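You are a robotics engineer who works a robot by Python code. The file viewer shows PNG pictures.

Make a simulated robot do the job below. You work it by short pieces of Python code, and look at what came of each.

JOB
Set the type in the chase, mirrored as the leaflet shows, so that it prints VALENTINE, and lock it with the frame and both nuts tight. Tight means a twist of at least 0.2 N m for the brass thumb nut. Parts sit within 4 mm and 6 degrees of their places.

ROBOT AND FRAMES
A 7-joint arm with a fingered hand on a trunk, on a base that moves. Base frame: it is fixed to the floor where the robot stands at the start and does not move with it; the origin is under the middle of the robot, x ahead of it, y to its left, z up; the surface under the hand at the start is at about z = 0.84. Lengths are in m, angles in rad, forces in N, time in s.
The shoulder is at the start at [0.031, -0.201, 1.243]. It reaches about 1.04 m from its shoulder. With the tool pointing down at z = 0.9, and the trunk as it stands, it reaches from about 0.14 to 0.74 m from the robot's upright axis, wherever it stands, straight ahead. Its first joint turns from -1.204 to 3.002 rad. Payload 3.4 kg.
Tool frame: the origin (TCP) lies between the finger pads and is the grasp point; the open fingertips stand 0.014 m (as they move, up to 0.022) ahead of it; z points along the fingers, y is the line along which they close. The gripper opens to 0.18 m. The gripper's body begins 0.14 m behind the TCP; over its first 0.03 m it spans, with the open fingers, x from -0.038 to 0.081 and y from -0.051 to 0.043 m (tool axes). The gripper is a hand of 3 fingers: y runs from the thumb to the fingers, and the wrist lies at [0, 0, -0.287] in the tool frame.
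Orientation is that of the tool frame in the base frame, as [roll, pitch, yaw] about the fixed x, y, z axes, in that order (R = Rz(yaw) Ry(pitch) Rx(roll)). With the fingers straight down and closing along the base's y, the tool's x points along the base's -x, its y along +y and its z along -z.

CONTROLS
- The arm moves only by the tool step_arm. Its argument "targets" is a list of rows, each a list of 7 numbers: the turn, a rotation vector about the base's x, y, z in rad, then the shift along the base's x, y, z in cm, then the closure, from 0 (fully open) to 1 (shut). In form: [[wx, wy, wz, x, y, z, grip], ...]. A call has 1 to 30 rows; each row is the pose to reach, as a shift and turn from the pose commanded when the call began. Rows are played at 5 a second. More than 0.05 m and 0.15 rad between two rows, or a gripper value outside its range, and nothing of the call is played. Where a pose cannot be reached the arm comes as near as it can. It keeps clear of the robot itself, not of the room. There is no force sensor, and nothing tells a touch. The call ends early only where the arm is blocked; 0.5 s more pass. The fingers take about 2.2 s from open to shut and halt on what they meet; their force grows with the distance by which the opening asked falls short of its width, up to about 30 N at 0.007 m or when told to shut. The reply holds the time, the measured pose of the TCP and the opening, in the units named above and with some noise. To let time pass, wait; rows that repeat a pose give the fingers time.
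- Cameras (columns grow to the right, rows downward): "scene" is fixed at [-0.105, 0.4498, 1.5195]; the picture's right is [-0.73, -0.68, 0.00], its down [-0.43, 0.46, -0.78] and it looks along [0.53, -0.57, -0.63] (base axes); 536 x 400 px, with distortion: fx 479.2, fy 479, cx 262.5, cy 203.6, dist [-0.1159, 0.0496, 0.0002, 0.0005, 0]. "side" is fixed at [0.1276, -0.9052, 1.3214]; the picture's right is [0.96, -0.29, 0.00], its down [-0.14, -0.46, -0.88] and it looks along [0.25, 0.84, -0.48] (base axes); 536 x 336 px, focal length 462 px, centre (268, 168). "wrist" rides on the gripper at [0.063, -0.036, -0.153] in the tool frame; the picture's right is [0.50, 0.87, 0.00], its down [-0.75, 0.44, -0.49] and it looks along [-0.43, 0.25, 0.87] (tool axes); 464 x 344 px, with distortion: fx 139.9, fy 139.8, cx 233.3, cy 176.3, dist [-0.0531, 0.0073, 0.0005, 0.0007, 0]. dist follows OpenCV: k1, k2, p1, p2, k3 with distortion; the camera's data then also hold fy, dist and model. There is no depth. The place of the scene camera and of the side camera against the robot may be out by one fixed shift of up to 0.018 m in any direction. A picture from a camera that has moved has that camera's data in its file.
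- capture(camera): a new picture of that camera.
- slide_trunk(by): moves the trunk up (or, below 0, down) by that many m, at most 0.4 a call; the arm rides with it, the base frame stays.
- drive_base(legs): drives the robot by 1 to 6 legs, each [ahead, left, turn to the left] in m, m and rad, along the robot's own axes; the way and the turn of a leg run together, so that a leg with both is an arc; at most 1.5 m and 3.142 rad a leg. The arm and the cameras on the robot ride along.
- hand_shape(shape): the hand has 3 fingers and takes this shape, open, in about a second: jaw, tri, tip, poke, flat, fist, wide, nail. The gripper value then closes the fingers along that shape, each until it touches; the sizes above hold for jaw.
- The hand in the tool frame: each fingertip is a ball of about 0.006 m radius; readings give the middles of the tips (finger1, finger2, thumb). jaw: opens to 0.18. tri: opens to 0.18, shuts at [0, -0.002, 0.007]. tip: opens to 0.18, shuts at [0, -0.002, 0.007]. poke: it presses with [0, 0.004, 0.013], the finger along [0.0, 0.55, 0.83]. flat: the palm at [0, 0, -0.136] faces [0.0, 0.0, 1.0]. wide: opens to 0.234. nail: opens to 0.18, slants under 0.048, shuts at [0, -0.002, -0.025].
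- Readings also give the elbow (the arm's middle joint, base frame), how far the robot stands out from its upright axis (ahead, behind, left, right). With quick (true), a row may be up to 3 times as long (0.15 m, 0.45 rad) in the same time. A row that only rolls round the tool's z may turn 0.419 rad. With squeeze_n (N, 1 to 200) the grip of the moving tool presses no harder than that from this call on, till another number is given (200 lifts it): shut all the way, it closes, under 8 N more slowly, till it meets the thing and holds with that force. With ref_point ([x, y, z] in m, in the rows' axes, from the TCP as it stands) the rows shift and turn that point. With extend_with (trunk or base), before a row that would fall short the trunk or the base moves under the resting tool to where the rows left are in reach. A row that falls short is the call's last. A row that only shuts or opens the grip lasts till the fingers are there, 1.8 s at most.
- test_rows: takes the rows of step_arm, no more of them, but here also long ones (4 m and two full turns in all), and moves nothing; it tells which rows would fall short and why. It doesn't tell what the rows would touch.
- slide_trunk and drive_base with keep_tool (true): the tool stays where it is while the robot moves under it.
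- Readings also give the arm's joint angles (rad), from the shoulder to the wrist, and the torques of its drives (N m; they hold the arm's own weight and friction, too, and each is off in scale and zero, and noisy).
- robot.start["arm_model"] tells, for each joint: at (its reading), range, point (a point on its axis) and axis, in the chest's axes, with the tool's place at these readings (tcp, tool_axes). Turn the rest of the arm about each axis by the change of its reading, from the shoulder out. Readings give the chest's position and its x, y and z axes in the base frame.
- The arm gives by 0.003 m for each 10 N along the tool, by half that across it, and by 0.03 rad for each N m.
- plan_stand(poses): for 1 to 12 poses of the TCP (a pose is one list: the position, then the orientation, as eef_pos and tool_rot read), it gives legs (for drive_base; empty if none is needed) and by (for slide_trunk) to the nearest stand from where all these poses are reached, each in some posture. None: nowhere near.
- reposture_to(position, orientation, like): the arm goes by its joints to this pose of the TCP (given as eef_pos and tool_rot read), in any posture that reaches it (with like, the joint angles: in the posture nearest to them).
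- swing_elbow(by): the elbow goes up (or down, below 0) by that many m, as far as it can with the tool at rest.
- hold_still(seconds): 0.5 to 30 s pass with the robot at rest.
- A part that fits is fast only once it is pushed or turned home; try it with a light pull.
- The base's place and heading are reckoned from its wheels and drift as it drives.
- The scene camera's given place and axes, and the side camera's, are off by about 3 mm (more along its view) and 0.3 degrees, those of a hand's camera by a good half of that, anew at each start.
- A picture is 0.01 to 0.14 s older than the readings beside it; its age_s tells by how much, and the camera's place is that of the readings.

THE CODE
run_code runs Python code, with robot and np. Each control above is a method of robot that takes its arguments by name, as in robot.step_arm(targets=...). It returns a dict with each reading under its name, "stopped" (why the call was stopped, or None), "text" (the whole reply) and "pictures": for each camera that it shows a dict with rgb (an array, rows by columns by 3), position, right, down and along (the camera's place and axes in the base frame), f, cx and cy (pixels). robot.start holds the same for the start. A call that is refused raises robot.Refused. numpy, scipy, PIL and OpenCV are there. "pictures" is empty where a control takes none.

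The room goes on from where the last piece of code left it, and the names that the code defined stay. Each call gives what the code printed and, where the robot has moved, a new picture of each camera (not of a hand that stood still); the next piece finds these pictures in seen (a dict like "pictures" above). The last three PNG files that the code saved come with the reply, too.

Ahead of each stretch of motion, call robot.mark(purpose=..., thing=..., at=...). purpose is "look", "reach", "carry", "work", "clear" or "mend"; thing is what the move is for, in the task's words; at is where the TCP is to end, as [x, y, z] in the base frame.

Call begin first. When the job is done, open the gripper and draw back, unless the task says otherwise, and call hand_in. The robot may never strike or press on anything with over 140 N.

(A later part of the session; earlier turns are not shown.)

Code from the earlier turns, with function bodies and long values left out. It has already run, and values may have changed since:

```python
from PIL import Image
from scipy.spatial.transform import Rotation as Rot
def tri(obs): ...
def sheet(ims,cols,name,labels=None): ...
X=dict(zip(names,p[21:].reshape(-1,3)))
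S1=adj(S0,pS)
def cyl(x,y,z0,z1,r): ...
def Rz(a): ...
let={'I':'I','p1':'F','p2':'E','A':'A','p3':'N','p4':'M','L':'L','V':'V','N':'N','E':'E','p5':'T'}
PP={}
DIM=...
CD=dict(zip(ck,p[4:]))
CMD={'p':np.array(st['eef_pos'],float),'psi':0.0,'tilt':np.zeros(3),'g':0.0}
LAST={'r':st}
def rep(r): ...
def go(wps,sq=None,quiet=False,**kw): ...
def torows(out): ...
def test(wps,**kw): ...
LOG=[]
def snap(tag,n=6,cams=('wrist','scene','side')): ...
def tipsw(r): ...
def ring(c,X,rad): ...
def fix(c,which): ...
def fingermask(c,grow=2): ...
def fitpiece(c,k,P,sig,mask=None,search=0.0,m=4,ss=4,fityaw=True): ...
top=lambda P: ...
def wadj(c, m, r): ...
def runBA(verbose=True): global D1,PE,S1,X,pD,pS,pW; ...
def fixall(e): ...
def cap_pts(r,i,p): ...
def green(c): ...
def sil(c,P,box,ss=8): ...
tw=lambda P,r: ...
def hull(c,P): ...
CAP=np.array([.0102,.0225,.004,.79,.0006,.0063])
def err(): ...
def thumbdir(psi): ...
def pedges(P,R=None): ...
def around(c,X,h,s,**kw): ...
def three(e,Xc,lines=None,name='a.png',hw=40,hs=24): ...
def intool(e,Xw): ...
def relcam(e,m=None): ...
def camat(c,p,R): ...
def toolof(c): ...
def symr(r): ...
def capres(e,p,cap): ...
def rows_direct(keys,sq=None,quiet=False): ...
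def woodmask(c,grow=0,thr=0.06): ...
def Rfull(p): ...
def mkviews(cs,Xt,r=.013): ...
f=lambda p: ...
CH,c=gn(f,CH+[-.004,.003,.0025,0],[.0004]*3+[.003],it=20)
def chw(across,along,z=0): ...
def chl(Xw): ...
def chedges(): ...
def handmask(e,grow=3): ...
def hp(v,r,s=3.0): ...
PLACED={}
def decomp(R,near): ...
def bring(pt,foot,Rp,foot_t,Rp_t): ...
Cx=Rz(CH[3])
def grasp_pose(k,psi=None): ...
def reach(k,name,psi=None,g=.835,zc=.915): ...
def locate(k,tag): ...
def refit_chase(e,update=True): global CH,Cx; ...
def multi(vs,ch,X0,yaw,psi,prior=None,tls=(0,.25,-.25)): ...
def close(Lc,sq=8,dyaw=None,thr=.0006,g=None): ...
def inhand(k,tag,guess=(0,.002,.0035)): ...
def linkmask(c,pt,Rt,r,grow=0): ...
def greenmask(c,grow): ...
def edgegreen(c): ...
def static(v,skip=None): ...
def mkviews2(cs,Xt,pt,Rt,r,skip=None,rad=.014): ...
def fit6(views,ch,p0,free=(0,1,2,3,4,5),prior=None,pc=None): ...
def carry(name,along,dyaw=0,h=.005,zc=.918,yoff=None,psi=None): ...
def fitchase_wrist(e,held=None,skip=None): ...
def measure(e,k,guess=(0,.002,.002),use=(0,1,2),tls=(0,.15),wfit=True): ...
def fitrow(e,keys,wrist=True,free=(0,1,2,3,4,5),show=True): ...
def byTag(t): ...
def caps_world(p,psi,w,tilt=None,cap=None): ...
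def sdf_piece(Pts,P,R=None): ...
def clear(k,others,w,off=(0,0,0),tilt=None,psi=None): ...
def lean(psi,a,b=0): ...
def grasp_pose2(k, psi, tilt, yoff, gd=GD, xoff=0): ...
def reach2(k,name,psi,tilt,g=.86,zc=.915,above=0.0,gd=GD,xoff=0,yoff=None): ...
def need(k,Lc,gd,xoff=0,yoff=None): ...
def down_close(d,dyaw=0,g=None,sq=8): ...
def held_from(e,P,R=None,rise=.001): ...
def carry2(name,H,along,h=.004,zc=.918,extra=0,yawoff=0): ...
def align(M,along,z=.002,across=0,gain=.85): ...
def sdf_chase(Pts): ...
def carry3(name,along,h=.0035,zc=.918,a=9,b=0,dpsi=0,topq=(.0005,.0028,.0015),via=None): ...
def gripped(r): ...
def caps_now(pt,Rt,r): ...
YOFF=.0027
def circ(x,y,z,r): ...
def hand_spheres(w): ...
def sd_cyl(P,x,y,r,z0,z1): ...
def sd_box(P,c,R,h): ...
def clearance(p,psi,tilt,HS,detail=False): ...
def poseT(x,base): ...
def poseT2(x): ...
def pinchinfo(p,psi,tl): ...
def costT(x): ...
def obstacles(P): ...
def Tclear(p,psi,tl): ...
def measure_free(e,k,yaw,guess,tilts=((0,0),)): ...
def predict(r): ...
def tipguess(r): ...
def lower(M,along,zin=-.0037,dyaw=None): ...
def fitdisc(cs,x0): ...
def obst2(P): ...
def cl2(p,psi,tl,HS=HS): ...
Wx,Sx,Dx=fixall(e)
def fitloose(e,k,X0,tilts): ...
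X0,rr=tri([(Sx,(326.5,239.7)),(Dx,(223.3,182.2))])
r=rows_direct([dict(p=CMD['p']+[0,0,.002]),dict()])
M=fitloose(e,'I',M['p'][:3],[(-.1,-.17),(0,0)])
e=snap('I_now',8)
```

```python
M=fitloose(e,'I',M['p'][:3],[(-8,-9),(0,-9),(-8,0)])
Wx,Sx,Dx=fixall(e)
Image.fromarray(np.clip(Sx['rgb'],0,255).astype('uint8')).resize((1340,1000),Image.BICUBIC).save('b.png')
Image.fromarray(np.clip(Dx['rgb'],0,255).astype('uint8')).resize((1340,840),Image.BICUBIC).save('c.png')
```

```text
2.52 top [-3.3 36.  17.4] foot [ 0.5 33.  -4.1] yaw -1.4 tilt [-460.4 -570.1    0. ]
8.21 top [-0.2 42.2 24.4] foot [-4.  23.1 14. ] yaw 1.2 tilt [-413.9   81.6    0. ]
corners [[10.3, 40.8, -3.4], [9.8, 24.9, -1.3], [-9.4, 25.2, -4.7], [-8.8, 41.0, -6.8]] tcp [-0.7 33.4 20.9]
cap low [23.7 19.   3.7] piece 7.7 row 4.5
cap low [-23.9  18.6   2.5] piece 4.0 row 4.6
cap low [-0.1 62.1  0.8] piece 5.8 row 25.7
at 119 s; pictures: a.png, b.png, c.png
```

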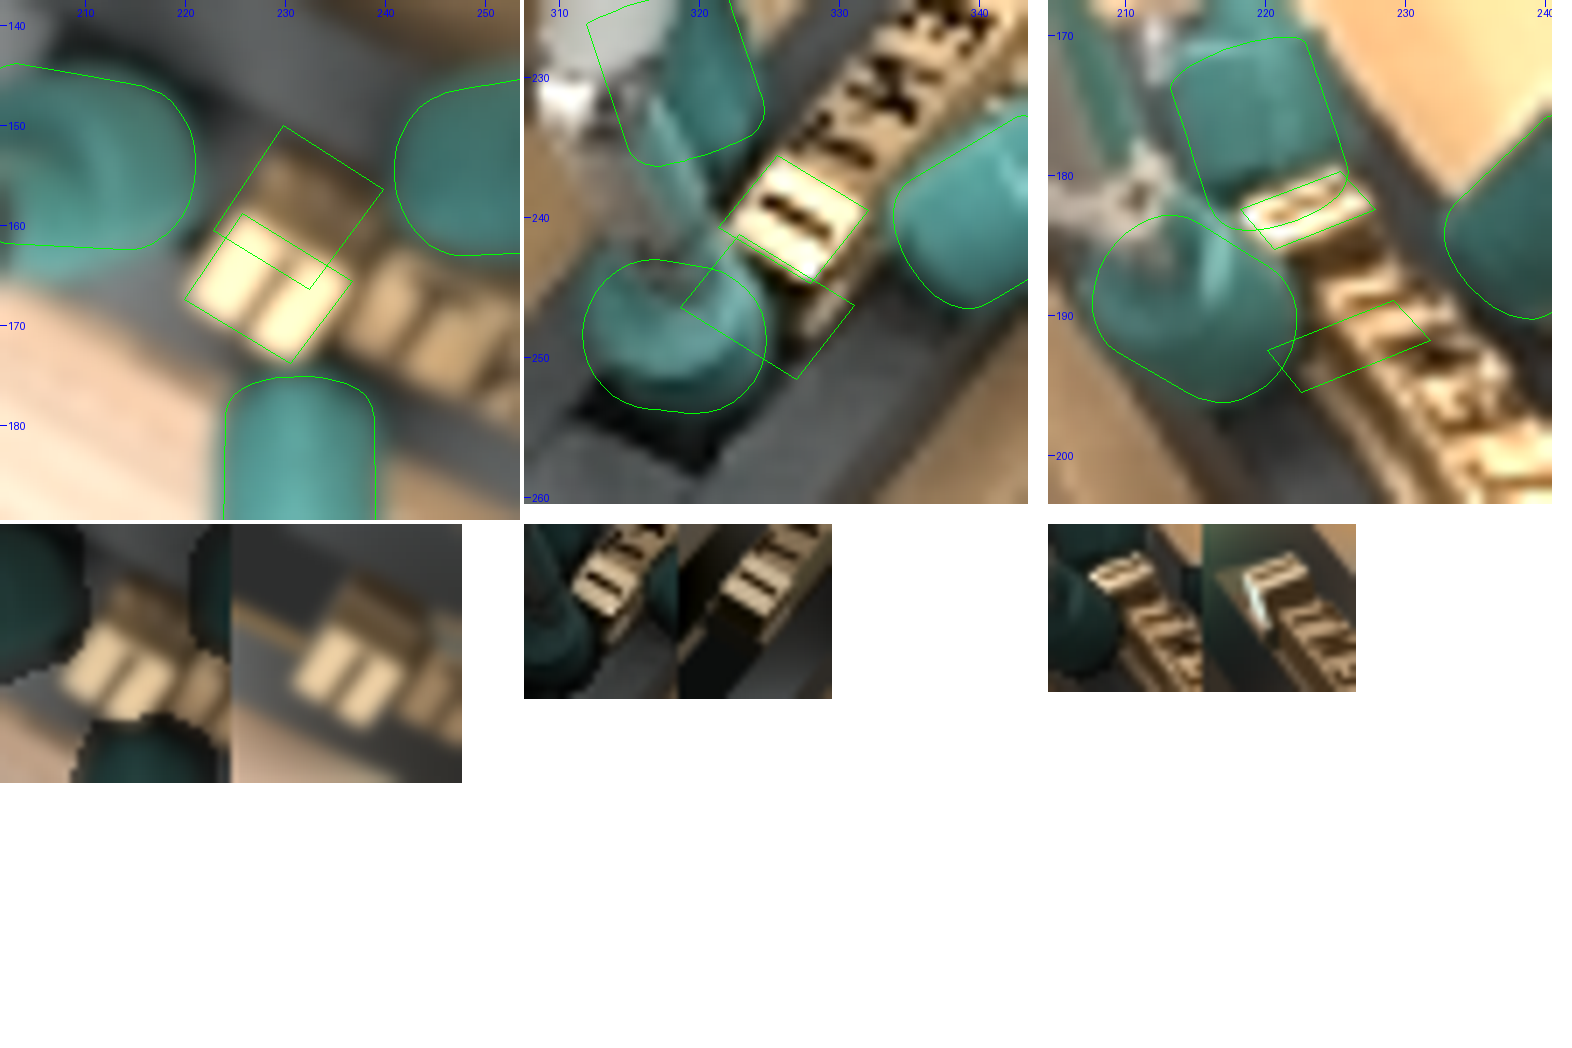

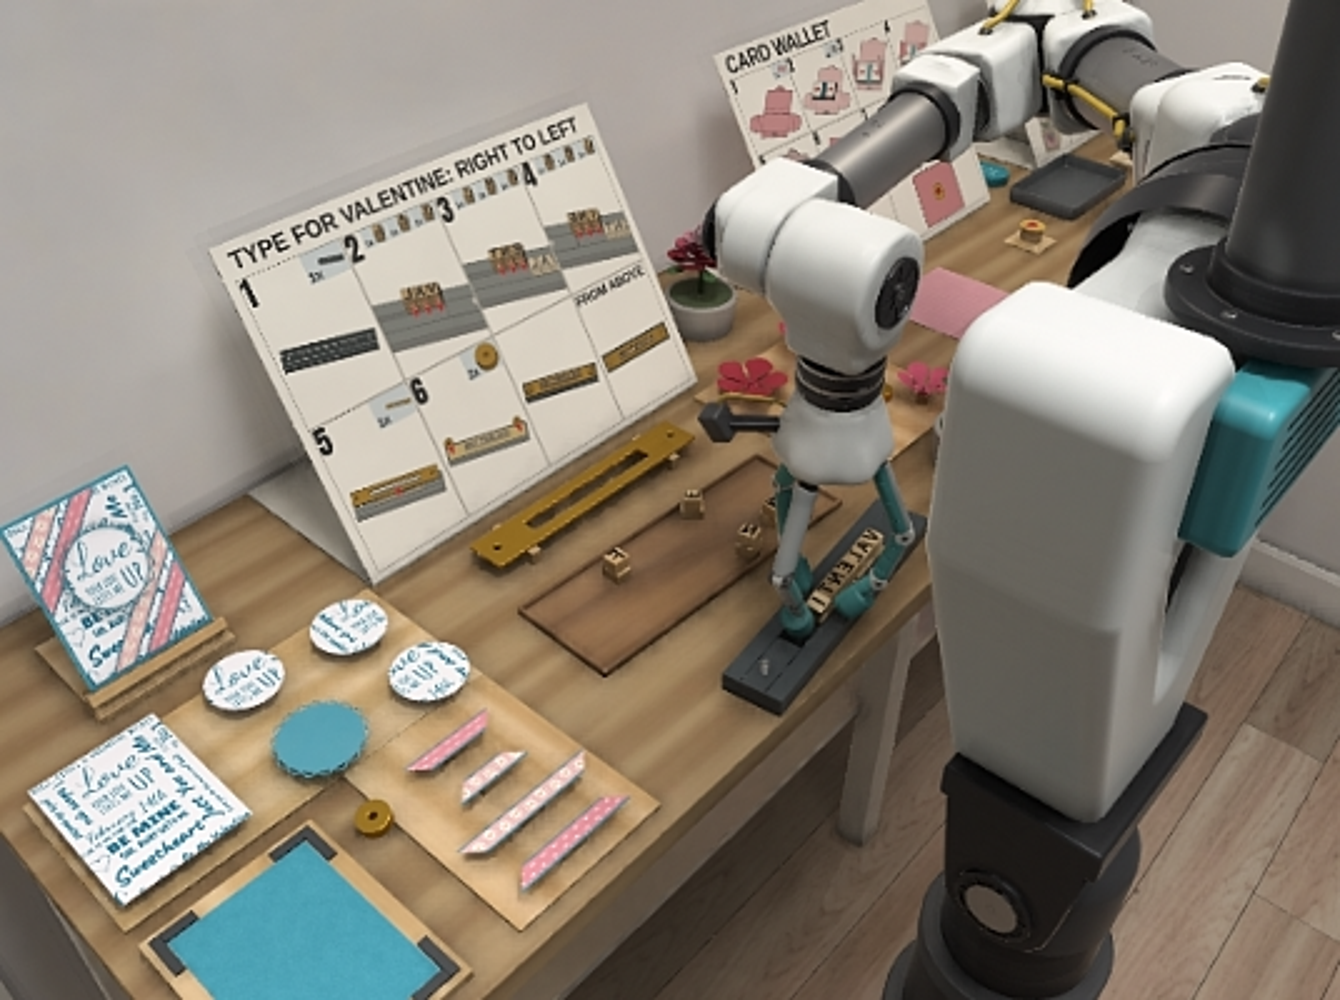

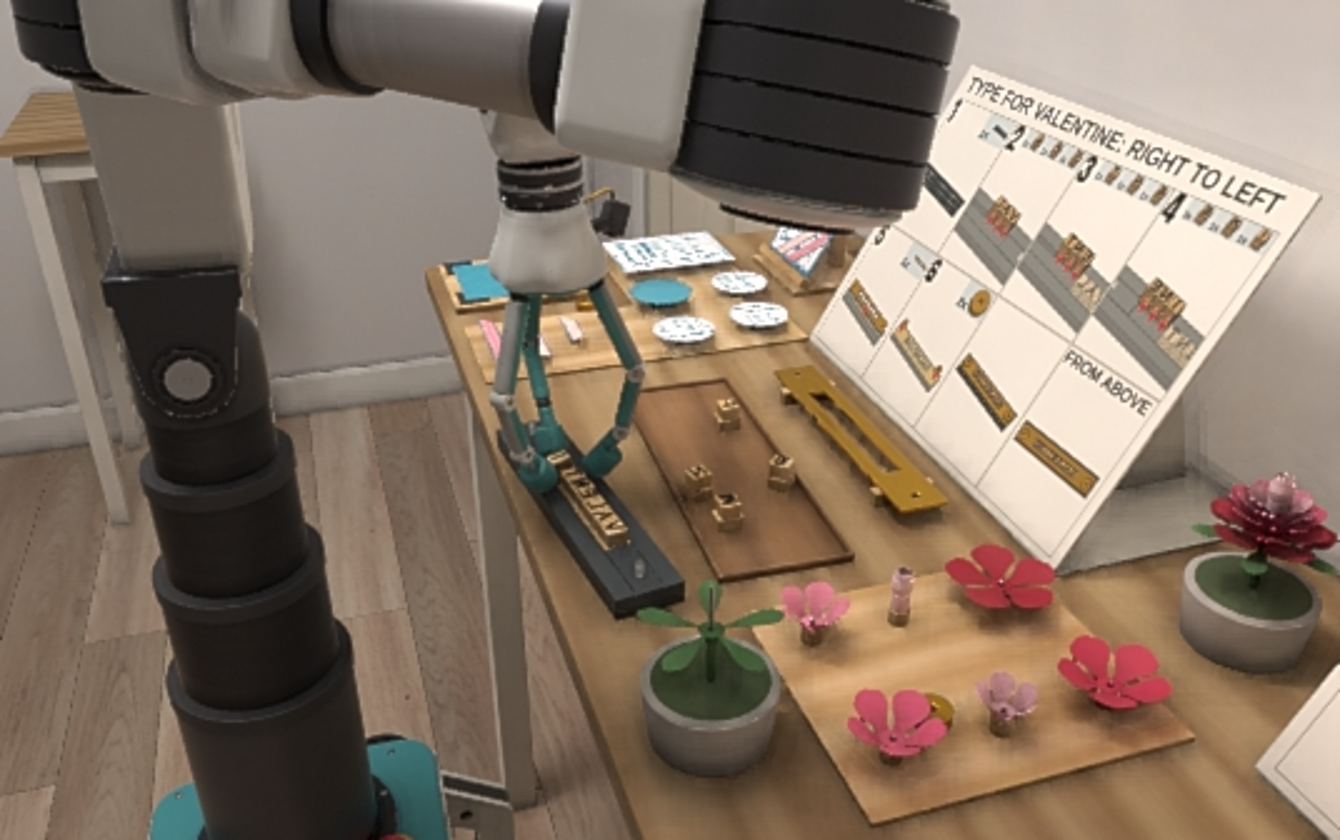

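```python
C0=caps_now(M['pt'],M['Rt'],e['r'])
def evalshift(d):
    C=[c+Cx@np.array(d)/1000 for c in C0]
    # I as now, I upright about the other axis only, I seated
    Rh=Rot.from_rotvec(Cx@np.radians([-8,0,0])).as_matrix()@Rz(CH[3]); fh=chw(0,.033,-.0041)
    out=[]
    for c in C:
        out.append((round(sdf_piece(c,M['foot'],M['R'])*1e3,1),round(sdf_piece(c,fh,Rh)*1e3,1),round(sdf_piece(c,np.r_[chw(0,.033,-.0096),CH[3]])*1e3,1),round(min(sdf_piece(c,P) for P in PLACED.values())*1e3,1),round(sdf_chase(c)*1e3,1)))
    print(d,out)
for d in [(0,0,0),(3,3,1),(5,4,1),(6,5,1),(7,5,1),(7,6,1),(7,7,1),(6.5,7,0.5),(7,7,2),(0,-4,0),(0,-6,0),(0,-8,-1),(0,-9,-1),(0,-10,-1),(0,-10,-2)]: evalshift(d)
```

```text
(0, 0, 0) [(np.float64(7.7), np.float64(6.0), np.float64(5.7), np.float64(4.5), np.float64(3.7)), (np.float64(4.0), np.float64(6.6), np.float64(5.9), np.float64(4.6), np.float64(2.5)), (np.float64(5.8), np.float64(5.7), np.float64(8.5), np.float64(25.7), np.float64(0.8))]
(3, 3, 1) [(np.float64(9.5), np.float64(7.7), np.float64(7.9), np.float64(7.6), np.float64(4.8)), (np.float64(-0.2), np.float64(2.6), np.float64(2.7), np.float64(2.0), np.float64(3.5)), (np.float64(8.8), np.float64(8.6), np.float64(11.7), np.float64(28.7), np.float64(1.8))]
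(5, 4, 1) [(np.float64(10.9), np.float64(9.4), np.float64(9.6), np.float64(9.5), np.float64(5.2)), (np.float64(-1.4), np.float64(0.4), np.float64(1.0), np.float64(0.3), np.float64(3.5)), (np.float64(9.8), np.float64(9.6), np.float64(12.6), np.float64(29.7), np.float64(1.8))]
(6, 5, 1) [(np.float64(11.5), np.float64(10.2), np.float64(10.5), np.float64(10.5), np.float64(5.6)), (np.float64(-2.3), np.float64(-0.6), np.float64(-0.0), np.float64(-0.3), np.float64(3.5)), (np.float64(10.9), np.float64(10.6), np.float64(13.6), np.float64(30.7), np.float64(1.8))]
(7, 5, 1) [(np.float64(12.4), np.float64(11.2), np.float64(11.4), np.float64(11.5), np.float64(5.9)), (np.float64(-2.6), np.float64(-1.2), np.float64(-0.2), np.float64(-1.0), np.float64(3.5)), (np.float64(10.9), np.float64(10.6), np.float64(13.6), np.float64(30.7), np.float64(1.8))]
(7, 6, 1) [(np.float64(12.3), np.float64(11.0), np.float64(11.4), np.float64(11.6), np.float64(5.9)), (np.float64(-3.1), np.float64(-1.6), np.float64(-0.2), np.float64(-1.0), np.float64(3.5)), (np.float64(11.9), np.float64(11.6), np.float64(14.6), np.float64(31.7), np.float64(1.8))]
(7, 7, 1) [(np.float64(12.3), np.float64(11.0), np.float64(11.4), np.float64(11.7), np.float64(5.9)), (np.float64(-3.1), np.float64(-1.6), np.float64(-0.8), np.float64(-1.0), np.float64(3.5)), (np.float64(12.9), np.float64(12.6), np.float64(15.6), np.float64(32.7), np.float64(1.8))]
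(6.5, 7, 0.5) [(np.float64(11.6), np.float64(10.5), np.float64(10.8), np.float64(11.1), np.float64(5.3)), (np.float64(-3.1), np.float64(-1.6), np.float64(-0.5), np.float64(-0.5), np.float64(3.0)), (np.float64(13.0), np.float64(12.6), np.float64(15.5), np.float64(32.7), np.float64(1.3))]
(7, 7, 2) [(np.float64(12.7), np.float64(11.0), np.float64(11.7), np.float64(11.8), np.float64(6.8)), (np.float64(-2.8), np.float64(-1.6), np.float64(-0.2), np.float64(-0.4), np.float64(4.5)), (np.float64(12.8), np.float64(12.5), np.float64(15.8), np.float64(32.8), np.float64(2.8))]
(0, -4, 0) [(np.float64(9.2), np.float64(8.0), np.float64(7.2), np.float64(4.5), np.float64(3.7)), (np.float64(6.5), np.float64(8.6), np.float64(7.5), np.float64(4.6), np.float64(2.5)), (np.float64(1.8), np.float64(1.8), np.float64(4.6), np.float64(21.7), np.float64(0.8))]
(0, -6, 0) [(np.float64(10.1), np.float64(9.3), np.float64(8.2), np.float64(4.5), np.float64(3.7)), (np.float64(7.8), np.float64(9.8), np.float64(8.5), np.float64(4.6), np.float64(2.5)), (np.float64(-0.1), np.float64(-0.2), np.float64(2.7), np.float64(19.7), np.float64(0.8))]
(0, -8, -1) [(np.float64(10.7), np.float64(10.3), np.float64(9.1), np.float64(4.2), np.float64(2.7)), (np.float64(9.4), np.float64(10.4), np.float64(9.6), np.float64(4.5), np.float64(1.5)), (np.float64(-2.0), np.float64(-2.1), np.float64(0.5), np.float64(17.6), np.float64(-0.2))]
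(0, -9, -1) [(np.float64(11.3), np.float64(11.0), np.float64(9.7), np.float64(4.2), np.float64(2.7)), (np.float64(10.2), np.float64(11.0), np.float64(10.2), np.float64(4.5), np.float64(1.5)), (np.float64(-3.0), np.float64(-3.0), np.float64(-0.2), np.float64(16.6), np.float64(-0.2))]
(0, -10, -1) [(np.float64(12.0), np.float64(11.6), np.float64(10.4), np.float64(4.2), np.float64(2.7)), (np.float64(10.9), np.float64(11.7), np.float64(10.9), np.float64(4.5), np.float64(1.5)), (np.float64(-3.9), np.float64(-3.9), np.float64(-1.1), np.float64(15.6), np.float64(-0.2))]
(0, -10, -2) [(np.float64(11.6), np.float64(11.2), np.float64(10.3), np.float64(4.0), np.float64(1.7)), (np.float64(10.9), np.float64(11.3), np.float64(10.9), np.float64(4.4), np.float64(0.5)), (np.float64(-3.8), np.float64(-3.9), np.float64(-1.2), np.float64(15.6), np.float64(-1.2))]
at 119 s; pictures: none, as the robot has not moved
```

```python
p_w=CMD['p'].copy()
robot.mark(purpose='mend',thing='type I',at=(M['pt']+Cx@[.005,.004,.001]).tolist())
r=go([dict(p=p_w+Cx@[.005,.004,.001],v=.0025)]); print(r['fingertips'])
e=snap('I_nudged',8)
Wx,Sx,Dx=fixall(e); print((chl(toolof(Wx)[0])*1000).round(1))
three(e,chw(0,.033,.012),hw=28,hs=18)
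```

```text
t 119.8 stopped None pos [0.2701, -0.1329, 0.8801] err mm [-4.  -0.4  1.5] rot err deg [0.4  0.26 0.08] w 0.0285 q [1.548, 0.827, -1.787, 2.421, -1.812, 1.482, -0.105]
[[0.0179, 0.0101, 0.0064], [-0.0178, 0.0099, 0.0069], [0.0005, -0.0213, 0.0069]]
[ 4.6 36.8 23.3]
at 120 s; pictures: scene, wrist, side, a.png
```

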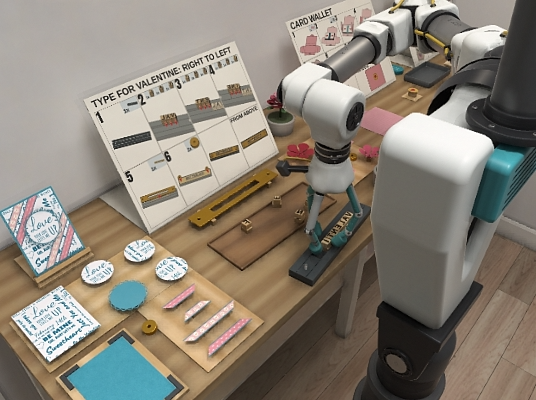

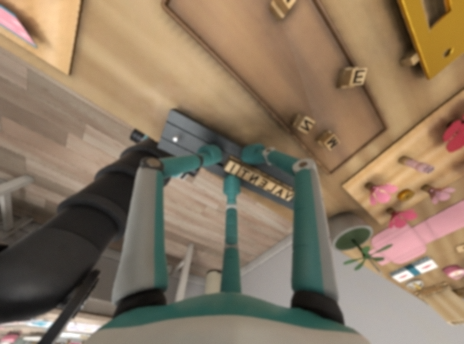

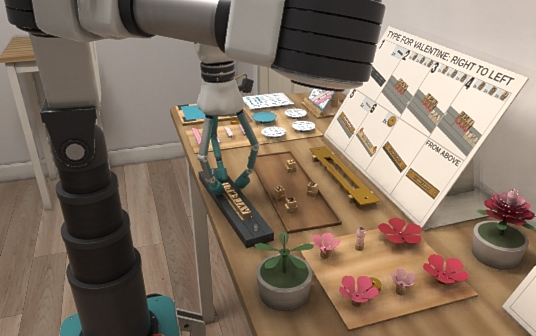

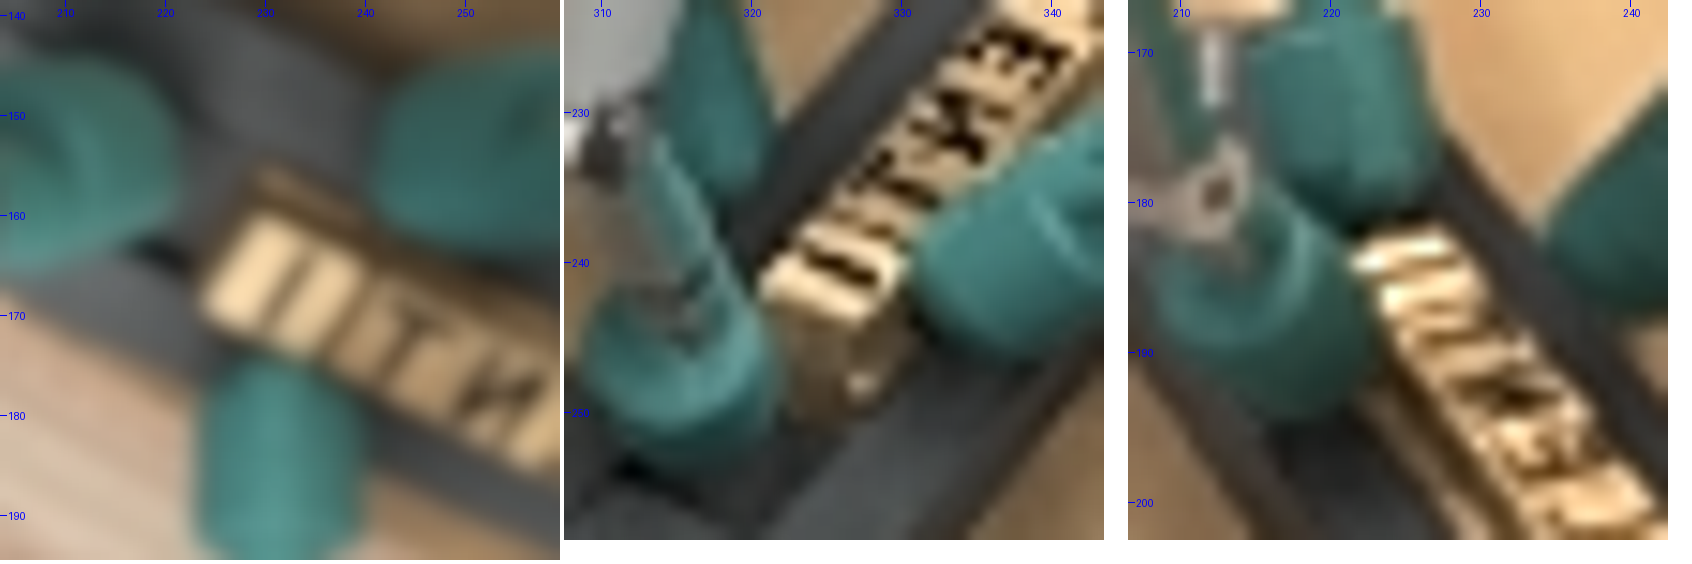

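```python
PLACED['I']=np.r_[chw(0,.0325,-.0096),CH[3]]
fitrow(e,['I','p5'])
print({k:(chl(top(P))*1000).round(1) for k,P in PLACED.items()})
```

```text
I top [ 0.3 33.3 12.6] foot [ 0.4 34.2 -9.4] yaw -0.1 tilt [ 2.4 -0.2] 2.81
p5 top [ 0.2 14.9 12.6] foot [ 0.2 14.  -9.4] yaw 1.3 tilt [-2.5  0. ] 4.27
{'V': array([  0.3, -64.4,  12.4]), 'A': array([  0.4, -48.3,  12.6]), 'L': array([ -0.1, -32.5,  12.4]), 'E': array([  0.2, -16.8,  12.8]), 'N': array([ 0.2, -0.1, 12.3]), 'p5': array([ 0.2, 14.9, 12.6]), 'I': array([ 0.3, 33.3, 12.6])}
at 120 s; pictures: a.png
```

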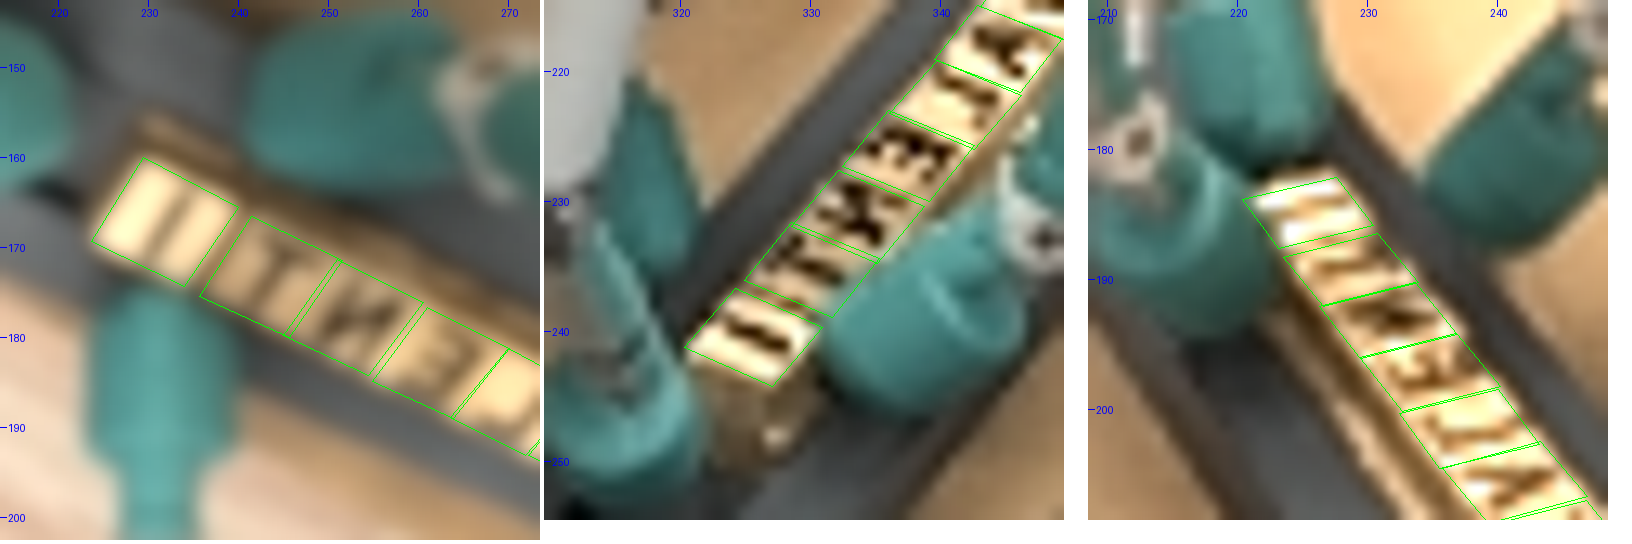

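```python
PLACED['p5']=np.r_[chw(0,.0158,-.0096),CH[3]]; PLACED['I']=np.r_[chw(0,.0335,-.0096),CH[3]]
for e_ in LOG[-48:]:
    c=e_['cmd']; t=np.array(e_['r'].get('fingertips',np.zeros((3,3))))*1000
    print(e_['tag'],e_['r']['time_s'],c['p'].round(4),round(float(c['psi']),1),np.round(c['tilt'],1),round(float(c['g']),3),t.round(1).tolist())
print({k:(v[:3].round(4),np.degrees(v[3]).round(1)) for k,v in PP.items()})
```

```text
hoverV 11.9 [ 0.2818 -0.2289  0.8859] 188.3 [0. 0. 0.] 1.0 [[10.9, 6.6, 7.3], [-14.0, 7.0, 7.5], [0.0, -7.5, 6.1]]
hoverV2 13.4 [ 0.2824 -0.2273  0.88  ] 195.0 [-9.1 -2.  -0. ] 1.0 [[10.1, 7.0, 6.9], [-14.0, 7.0, 7.5], [0.0, -7.5, 6.1]]
inV 14.7 [ 0.2817 -0.228   0.8745] 194.0 [-9.1 -2.  -0. ] 1.0 [[10.1, 7.0, 6.9], [-12.9, 6.6, 6.5], [-0.1, -7.5, 5.3]]
relV 16.3 [ 0.282  -0.2307  0.874 ] 194.0 [-9.1 -2.  -0. ] 0.86 [[16.2, 8.7, 6.9], [-16.7, 10.2, 7.4], [-1.2, -17.4, 8.2]]
atA 19.6 [ 0.3662 -0.0222  0.8665] 218.5 [0. 0. 0.] 0.835 [[18.9, 9.6, 7.1], [-17.9, 11.5, 7.4], [-0.9, -20.8, 7.4]]
gripA 21.5 [ 0.3676 -0.0233  0.8665] 218.2 [0. 0. 0.] 1.0 [[13.3, 6.1, 7.1], [-12.1, 4.0, 8.1], [0.6, -4.4, 5.6]]
atA2 23.1 [ 0.37   -0.0258  0.866 ] 218.2 [0. 0. 0.] 0.86 [[16.8, 9.2, 7.0], [-16.8, 8.9, 8.1], [-0.4, -18.8, 6.4]]
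gripA2 24.5 [ 0.3697 -0.0245  0.8669] 214.7 [0. 0. 0.] 0.932 [[12.2, 5.3, 5.6], [-11.8, 4.8, 7.6], [0.3, -12.2, 5.3]]
hoverA 27.9 [ 0.2799 -0.2113  0.8854] 190.3 [0. 0. 0.] 0.932 [[12.6, 6.8, 6.6], [-11.7, 5.7, 7.2], [0.1, -11.1, 4.9]]
hoverA2 29.1 [ 0.2798 -0.2141  0.8811] 188.8 [-7.2 -2.6 -0. ] 0.932 [[12.6, 6.8, 6.6], [-11.0, 6.4, 7.5], [0.1, -11.1, 4.9]]
inA 30.5 [ 0.28   -0.2162  0.8753] 187.2 [-7.2 -2.6 -0. ] 0.932 [[12.6, 6.8, 6.6], [-12.7, 6.8, 6.9], [0.5, -11.7, 5.8]]
relA 31.7 [ 0.28   -0.2162  0.8753] 187.2 [-7.2 -2.6 -0. ] 0.86 [[16.1, 9.4, 6.8], [-16.2, 8.7, 6.6], [0.1, -18.8, 6.7]]
overL 34.8 [0.3308 0.0423 0.8708] 170.5 [-0.8  7.2  0. ] 0.86 [[16.1, 9.4, 6.8], [-16.2, 8.7, 6.6], [0.8, -19.0, 7.3]]
gripL 36.9 [0.3306 0.0413 0.8632] 169.0 [-0.8  7.2  0. ] 0.932 [[12.7, 7.1, 7.1], [-12.4, 5.9, 6.2], [-0.2, -10.7, 6.3]]
hoverL 40.5 [ 0.278  -0.1958  0.8824] 189.6 [-6.3  6.1  0. ] 0.932 [[12.7, 7.1, 7.1], [-11.3, 6.2, 6.8], [-0.2, -10.7, 6.3]]
hoverL2 41.8 [ 0.2782 -0.1973  0.8795] 187.1 [-8.9  1.2  0. ] 0.932 [[11.9, 6.8, 5.7], [-11.3, 6.2, 6.8], [-0.6, -11.8, 5.3]]
inL 43.4 [ 0.2788 -0.2     0.8743] 186.2 [-8.9  1.2  0. ] 0.932 [[11.6, 5.9, 6.4], [-11.3, 6.2, 6.8], [-0.6, -11.8, 5.3]]
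relL 44.8 [ 0.2788 -0.2     0.8743] 186.2 [-8.9  1.2  0. ] 0.86 [[15.7, 8.5, 7.5], [-16.1, 10.1, 6.9], [-0.6, -19.2, 6.3]]
overE 48.7 [ 0.2614 -0.0006  0.871 ] 111.6 [-3.7 -1.5  0. ] 0.86 [[15.7, 8.5, 7.5], [-16.1, 10.1, 6.9], [-0.2, -18.7, 8.3]]
hoverE 54.8 [ 0.2748 -0.1798  0.8815] 188.3 [-8.8 -2.3  0. ] 0.932 [[12.0, 7.0, 8.4], [-12.3, 5.7, 8.2], [0.1, -12.0, 8.0]]
hoverE2 56.0 [ 0.2759 -0.1825  0.8829] 187.9 [-5.2 -4.4 -0. ] 0.932 [[12.0, 7.0, 8.4], [-11.4, 6.0, 7.0], [-0.2, -12.6, 8.3]]
inE 57.5 [ 0.276  -0.1843  0.8771] 186.6 [-5.2 -4.4 -0. ] 0.932 [[11.4, 5.7, 6.8], [-12.1, 5.8, 6.3], [-0.2, -12.6, 8.3]]
relE 58.8 [ 0.2761 -0.185   0.8768] 186.6 [-5.2 -4.4 -0. ] 0.86 [[12.7, 9.7, 6.0], [-11.9, 11.4, 6.3], [-0.1, -18.3, 7.1]]
relE2 59.8 [ 0.2761 -0.185   0.8794] 186.6 [-5.2 -4.4 -0. ] 0.86 [[15.6, 10.0, 6.7], [-16.3, 10.0, 7.5], [-0.1, -18.3, 7.1]]
overN 62.8 [0.2855 0.0386 0.8706] 183.0 [0. 0. 0.] 0.86 [[15.6, 10.0, 6.7], [-17.0, 10.2, 7.0], [-0.1, -18.3, 7.1]]
hoverN 68.2 [ 0.2728 -0.1623  0.8827] 188.3 [-7.8 -2.1  0. ] 0.941 [[12.3, 4.4, 6.7], [-12.3, 5.2, 7.7], [-0.6, -7.6, 4.5]]
hoverN2 69.4 [ 0.2712 -0.16    0.8786] 185.3 [-14.3  -2.6  -0. ] 0.941 [[12.3, 4.4, 6.7], [-12.3, 5.2, 7.7], [0.6, -6.7, 4.4]]
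inN 70.9 [ 0.272  -0.1645  0.8743] 185.3 [-14.3  -2.6  -0. ] 0.941 [[13.0, 2.6, 7.7], [-12.3, 5.2, 7.7], [0.6, -6.7, 4.4]]
relN 72.4 [ 0.272  -0.1645  0.8743] 185.3 [-14.3  -2.6  -0. ] 0.86 [[16.7, 9.5, 7.0], [-16.4, 8.9, 6.9], [0.5, -17.5, 7.2]]
overT 76.8 [ 0.594  -0.3839  0.8954] 122.0 [ 14.5 -12.    0. ] 0.86 [[15.6, 9.9, 7.1], [-16.4, 8.9, 6.9], [0.5, -17.5, 7.2]]
overT2 78.5 [ 0.6083 -0.3725  0.875 ] 122.0 [ 14.5 -12.    0. ] 0.86 [[15.6, 9.9, 7.1], [-16.4, 8.9, 6.9], [0.5, -17.5, 7.2]]
gripT 80.8 [ 0.611  -0.3699  0.8648] 120.5 [ 14.5 -12.    0. ] 0.932 [[11.2, 5.7, 6.7], [-12.5, 3.3, 5.4], [1.1, -8.7, 5.1]]
overSpot 86.4 [0.3163 0.0053 0.8726] 42.0 [ -5.8 -10.8   0. ] 0.932 [[12.1, 4.5, 6.9], [-13.3, 3.5, 6.5], [0.2, -6.2, 4.1]]
downSpot 88.1 [0.3187 0.0008 0.8618] 41.9 [3.1 3.6 0. ] 0.932 [[12.9, 3.1, 6.8], [-12.2, 3.1, 6.9], [-0.7, -6.2, 4.2]]
relSpot 89.2 [0.3187 0.0008 0.8612] 41.9 [3.1 3.6 0. ] 0.86 [[17.5, 10.3, 6.7], [-17.4, 10.6, 7.0], [0.4, -18.6, 6.9]]
overT3 94.9 [0.3108 0.0105 0.8704] 222.0 [0. 0. 0.] 0.86 [[17.5, 10.3, 6.7], [-17.4, 10.6, 7.0], [0.4, -18.6, 6.9]]
hoverT 100.5 [ 0.2697 -0.1437  0.8823] 188.3 [-10.8  -2.6   0. ] 0.932 [[11.4, 4.2, 5.6], [-12.0, 5.3, 6.5], [0.3, -8.0, 4.7]]
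inT 101.8 [ 0.2708 -0.1487  0.875 ] 185.6 [-10.8  -2.6   0. ] 0.932 [[11.4, 4.2, 5.6], [-12.2, 6.6, 6.3], [0.3, -8.0, 4.7]]
relT 103.6 [ 0.2709 -0.1495  0.875 ] 184.6 [-10.8  -2.6   0. ] 0.86 [[16.0, 8.5, 6.4], [-16.9, 9.4, 6.8], [-0.1, -19.5, 7.0]]
overI 107.0 [0.5138 0.0604 0.871 ] 195.0 [1.9 0.5 0. ] 0.86 [[16.4, 9.0, 7.9], [-16.3, 9.3, 7.8], [-0.1, -19.5, 7.0]]
hoverI 112.8 [ 0.268  -0.1321  0.8833] 186.8 [-6.3 -1.8  0. ] 0.932 [[12.1, 5.8, 7.0], [-12.1, 6.3, 6.5], [-0.4, -12.2, 7.0]]
hoverI2 113.8 [ 0.2692 -0.1351  0.88  ] 187.5 [-3.  -1.3 -0. ] 0.932 [[12.4, 7.2, 8.0], [-12.0, 7.1, 7.9], [-0.4, -12.2, 7.0]]
inI 115.6 [ 0.2697 -0.1372  0.8762] 188.6 [-3.  -1.3 -0. ] 0.932 [[12.3, 6.0, 6.9], [-12.9, 6.7, 8.0], [-0.4, -12.2, 7.0]]
relI 117.0 [ 0.2697 -0.1372  0.8756] 188.6 [-3.  -1.3 -0. ] 0.86 [[12.1, 10.0, 4.7], [-12.3, 9.8, 5.8], [0.5, -18.6, 7.2]]
relI2 117.8 [ 0.2697 -0.1372  0.8756] 188.6 [-3.  -1.3 -0. ] 0.84 [[13.5, 12.0, 7.2], [-13.2, 12.2, 5.5], [0.5, -21.3, 6.9]]
relI3 118.7 [ 0.2697 -0.1372  0.8776] 188.6 [-3.  -1.3 -0. ] 0.84 [[17.9, 10.1, 6.4], [-17.3, 10.1, 6.9], [0.5, -21.3, 6.9]]
I_now 118.7 [ 0.2697 -0.1372  0.8776] 188.6 [-3.  -1.3 -0. ] 0.84 [[17.9, 10.1, 6.4], [-17.3, 10.1, 6.9], [0.5, -21.3, 6.9]]
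I_nudged 119.8 [ 0.2741 -0.1325  0.8786] 188.6 [-3.  -1.3 -0. ] 0.84 [[17.9, 10.1, 6.4], [-17.8, 9.9, 6.9], [0.5, -21.3, 6.9]]
{'V': (array([ 0.3104, -0.0048,  0.8383]), np.float64(-50.6)), 'A': (array([ 0.3682, -0.0258,  0.8423]), np.float64(38.5)), 'L': (array([0.3273, 0.0409, 0.8383]), np.float64(-12.5)), 'E': (array([ 0.2576, -0.0014,  0.8383]), np.float64(-68.4)), 'N': (array([0.2841, 0.0359, 0.8382]), np.float64(3.0)), 'I': (array([0.5127, 0.0582, 0.8383]), np.float64(13.9)), 'p1': (array([ 0.4247, -0.0724,  0.8423]), np.float64(-2.2)), 'p3': (array([ 0.3649, -0.1726,  0.8423]), np.float64(104.8)), 'p4': (array([ 0.3749, -0.2178,  0.8422]), np.float64(3.4)), 'p2': (array([ 0.4336, -0.1769,  0.8418]), np.float64(225.3)), 'p5': (array([0.3103, 0.0086, 0.8383]), np.float64(42.0))}
at 120 s; pictures: none, as the robot has not moved
```

```python
print({k:np.round(v,4) for k,v in X.items()})
tgt=grasp_pose2('p3',284.8,(0,0,0),YOFF,.0033); print(tgt)
C=caps_world(tgt,284.8,.0252)
for c in C: print(c[c[:,2].argmin()].round(4),[round(sdf_piece(c,PP[k])*1e3,1) for k in('p3','p4','p2')])
Wx,Sx,Dx=fixall(e); Xc=top(PP['p3'])
sheet([around(Dx,Xc,40,8,gain=1.3,lines=[hull(Dx,c) for c in C]),around(Wx,Xc,40,8,gain=1.3,lines=[hull(Wx,c) for c in C]),around(S1,Xc,40,8,gain=1.3,lines=[hull(S1,c) for c in C])],3,'a.png')
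```

```text
{'cFL': array([ 0.2785, -0.0374,  0.8562]), 'cNL': array([ 0.228 , -0.0444,  0.8562]), 'cFR': array([ 0.3163, -0.2931,  0.8562]), 'cNR': array([ 0.2658, -0.3008,  0.8562]), 'hFL': array([ 0.2721, -0.0952,  0.8562]), 'hNL': array([ 0.2518, -0.0979,  0.8562]), 'hFR': array([ 0.2924, -0.2392,  0.8561]), 'hNR': array([ 0.2726, -0.2419,  0.8561]), 'sL': array([ 0.2555, -0.0594,  0.8631]), 'sR': array([ 0.2879, -0.2787,  0.8624]), 'fL': array([ 0.5135, -0.0184,  0.8555]), 'fR': array([ 0.5183, -0.2405,  0.8555]), 'fNL': array([ 0.4943, -0.005 ,  0.8542]), 'fFL': array([ 0.5329, -0.0031,  0.8539]), 'fNR': array([ 0.4983, -0.256 ,  0.8546]), 'fFR': array([ 0.5379, -0.2554,  0.8546]), 'tNR': array([ 0.3468, -0.2819,  0.8436]), 'tFR': array([ 0.447 , -0.2847,  0.8455]), 'tFL': array([0.4533, 0.0118, 0.8442]), 'tNL': array([0.3532, 0.0147, 0.845 ]), 'nR': array([ 0.4203, -0.4507,  0.8514]), 'nL': array([0.3701, 0.2213, 0.8491]), 'PV': array([ 0.3104, -0.0048,  0.8603]), 'PA': array([ 0.3682, -0.0258,  0.8643]), 'PN': array([0.2841, 0.0359, 0.8602]), 'Pp1': array([ 0.4247, -0.0724,  0.8643]), 'Pp3': array([ 0.3649, -0.1726,  0.8643]), 'Pp4': array([ 0.3749, -0.2178,  0.8642]), 'PI': array([0.5127, 0.0582, 0.8604])}
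[ 0.3623 -0.1733  0.868 ]
[ 0.3694 -0.1472  0.8492] [np.float64(3.0), np.float64(49.6), np.float64(49.3)]
[ 0.3813 -0.1924  0.8492] [np.float64(3.0), np.float64(3.8), np.float64(32.0)]
[ 0.3362 -0.1802  0.8492] [np.float64(8.4), np.float64(30.1), np.float64(72.2)]
at 120 s; pictures: a.png
```

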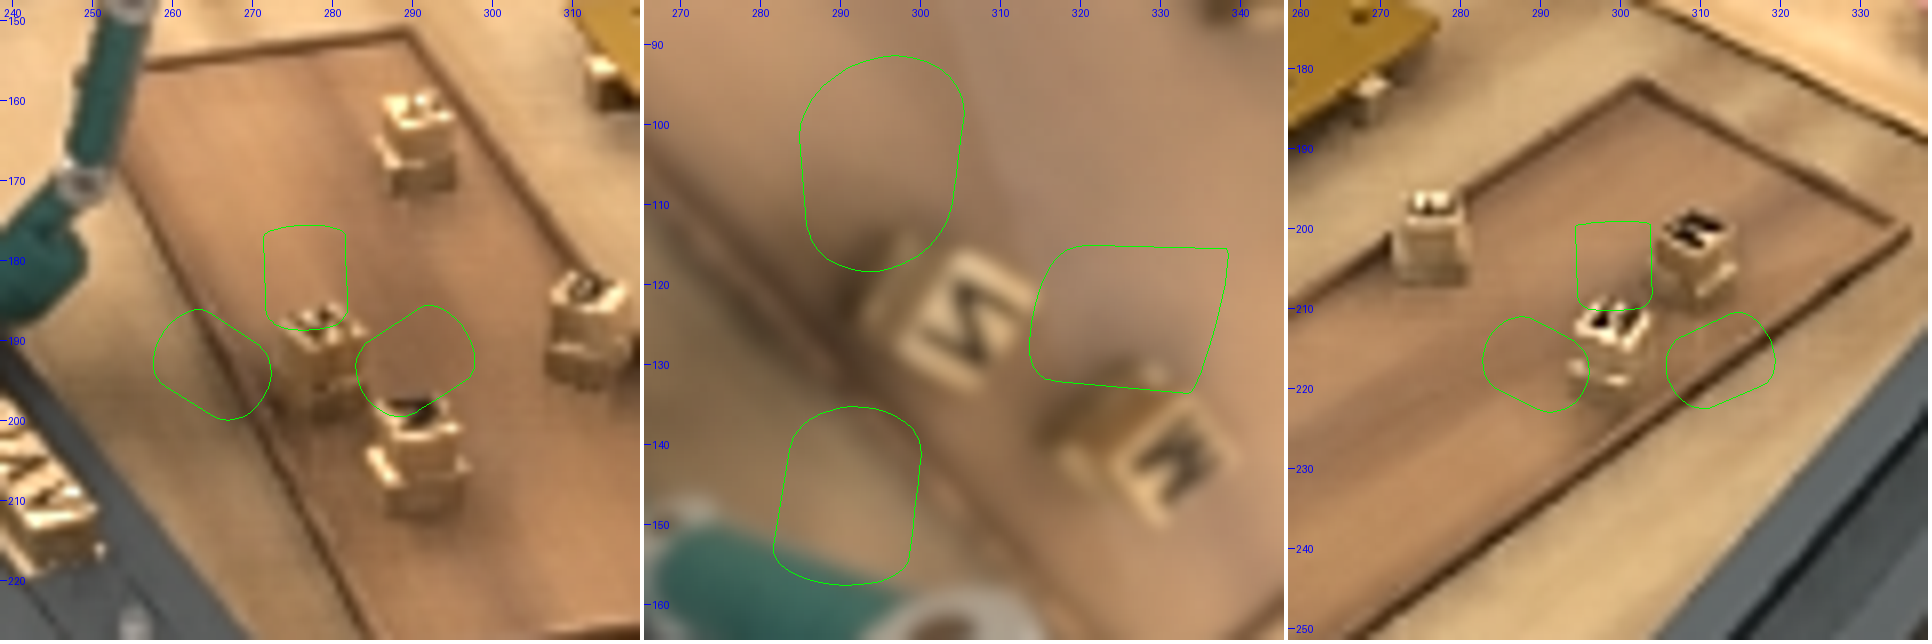

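```python
tgt=reach2('p3','type N',284.8,(0,0,0),above=.008,gd=.0033)
Lc=locate('p3','overN2'); d=need('p3',Lc,.0033,0)
```

```text
t 124.1 stopped None pos [0.3618, -0.174, 0.8758] err mm [-2.3 -0.5  1. ] rot err deg [-0.2   0.1   0.22] w 0.0259 q [1.587, 0.984, -1.817, 2.171, -1.728, 1.37, -2.199]
in tool [ 0.3  2.6 10.4] yaw off -2.1 (earlier estimate -0.3 ) vs map [0.4 0.6] read z 11.5 1.2
need [-0.2  0.2 -7.3]
at 124 s; pictures: scene, wrist, side, a.png
```

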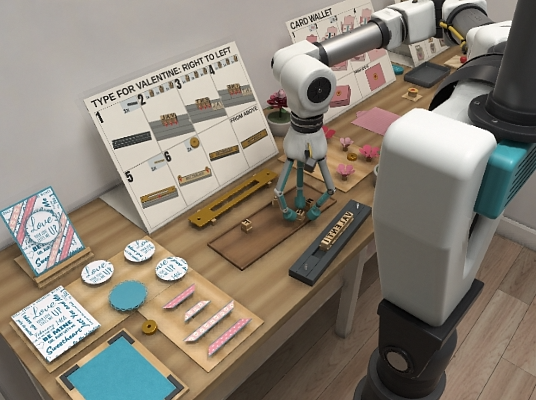

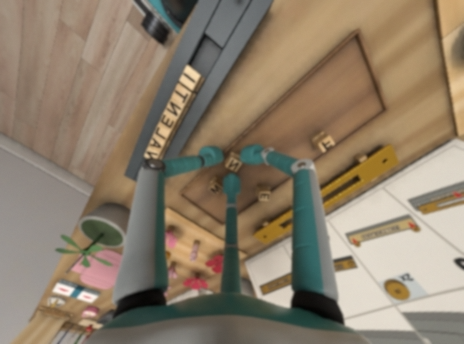

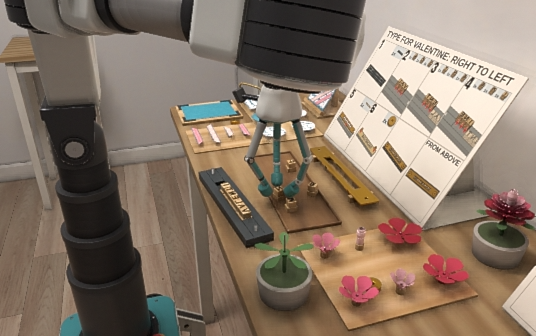

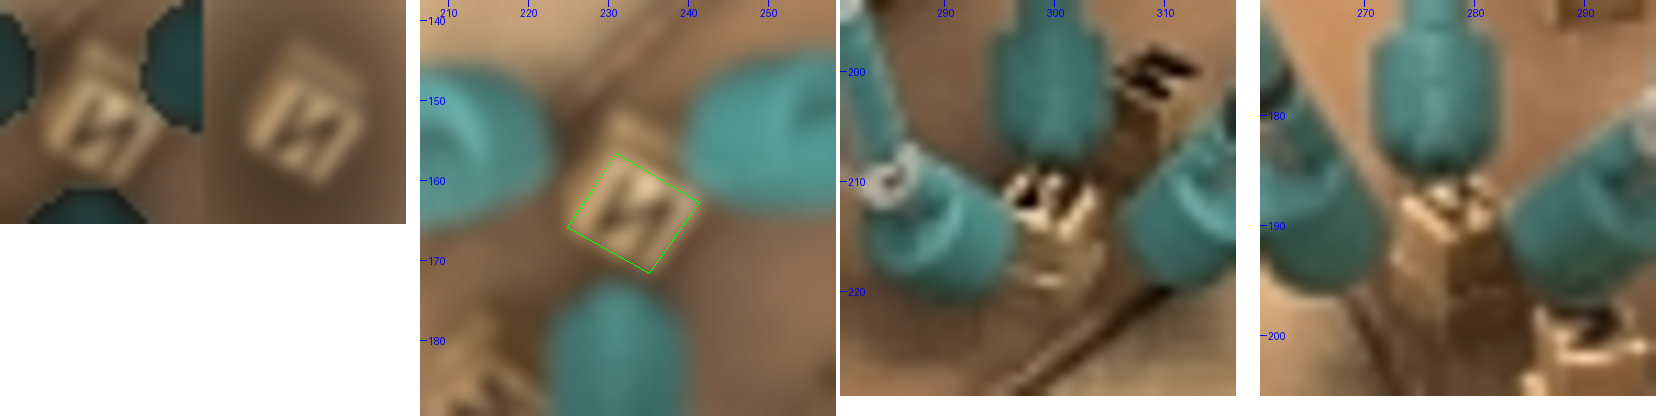

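```python
r=down_close(d,-1.0,g=.934)
if gripped(r):
    tq,a=predict(r); print(tq,a)
    carry3('type N',.0478+.005,h=.0045,a=max(a,7.5),b=-1,dpsi=-1,topq=tq)
    M=measure(snap('hoverN3',8),'p3',guess=tipguess(LAST['r']),tls=(0,.12))
```

```text
t 126.2 stopped None pos [0.3622, -0.1733, 0.8689] err mm [-1.7 -0.   1.3] rot err deg [0.08 0.17 0.19] w 0.0156 q [1.573, 0.977, -1.82, 2.164, -1.742, 1.36, -2.178]
[[0.0119, 0.0063, 0.007], [-0.0118, 0.0045, 0.0063], [0.0005, -0.0103, 0.0059]]
finger gap 23.7
(0.0006, np.float64(0.0034000000000000002), 0.0019) 8.7
t 131.0 stopped None pos [0.2643, -0.1122, 0.885] err mm [-1.   1.2  2.1] rot err deg [0.08 0.38 0.14] w 0.0164 q [1.534, 0.632, -1.772, 2.389, -1.791, 1.602, 0.079]
[[0.0106, 0.0065, 0.0062], [-0.0115, 0.0059, 0.0055], [0.0002, -0.0096, 0.0048]]
camfix [-0.8 -0.6 -1.1 13. ] tcp [ 0.6 58.4 26.4] read [ 0.4 57.3 28.8]
top [ 0.2 54.5 26.3] foot [ 0.1 53.1  4.4] yaw 4.8 tilt [-3.7  0.3] 1.972 tool [-0.4  3.9  0.7]
at 131 s; pictures: scene, wrist, side, b.png, a.png
```

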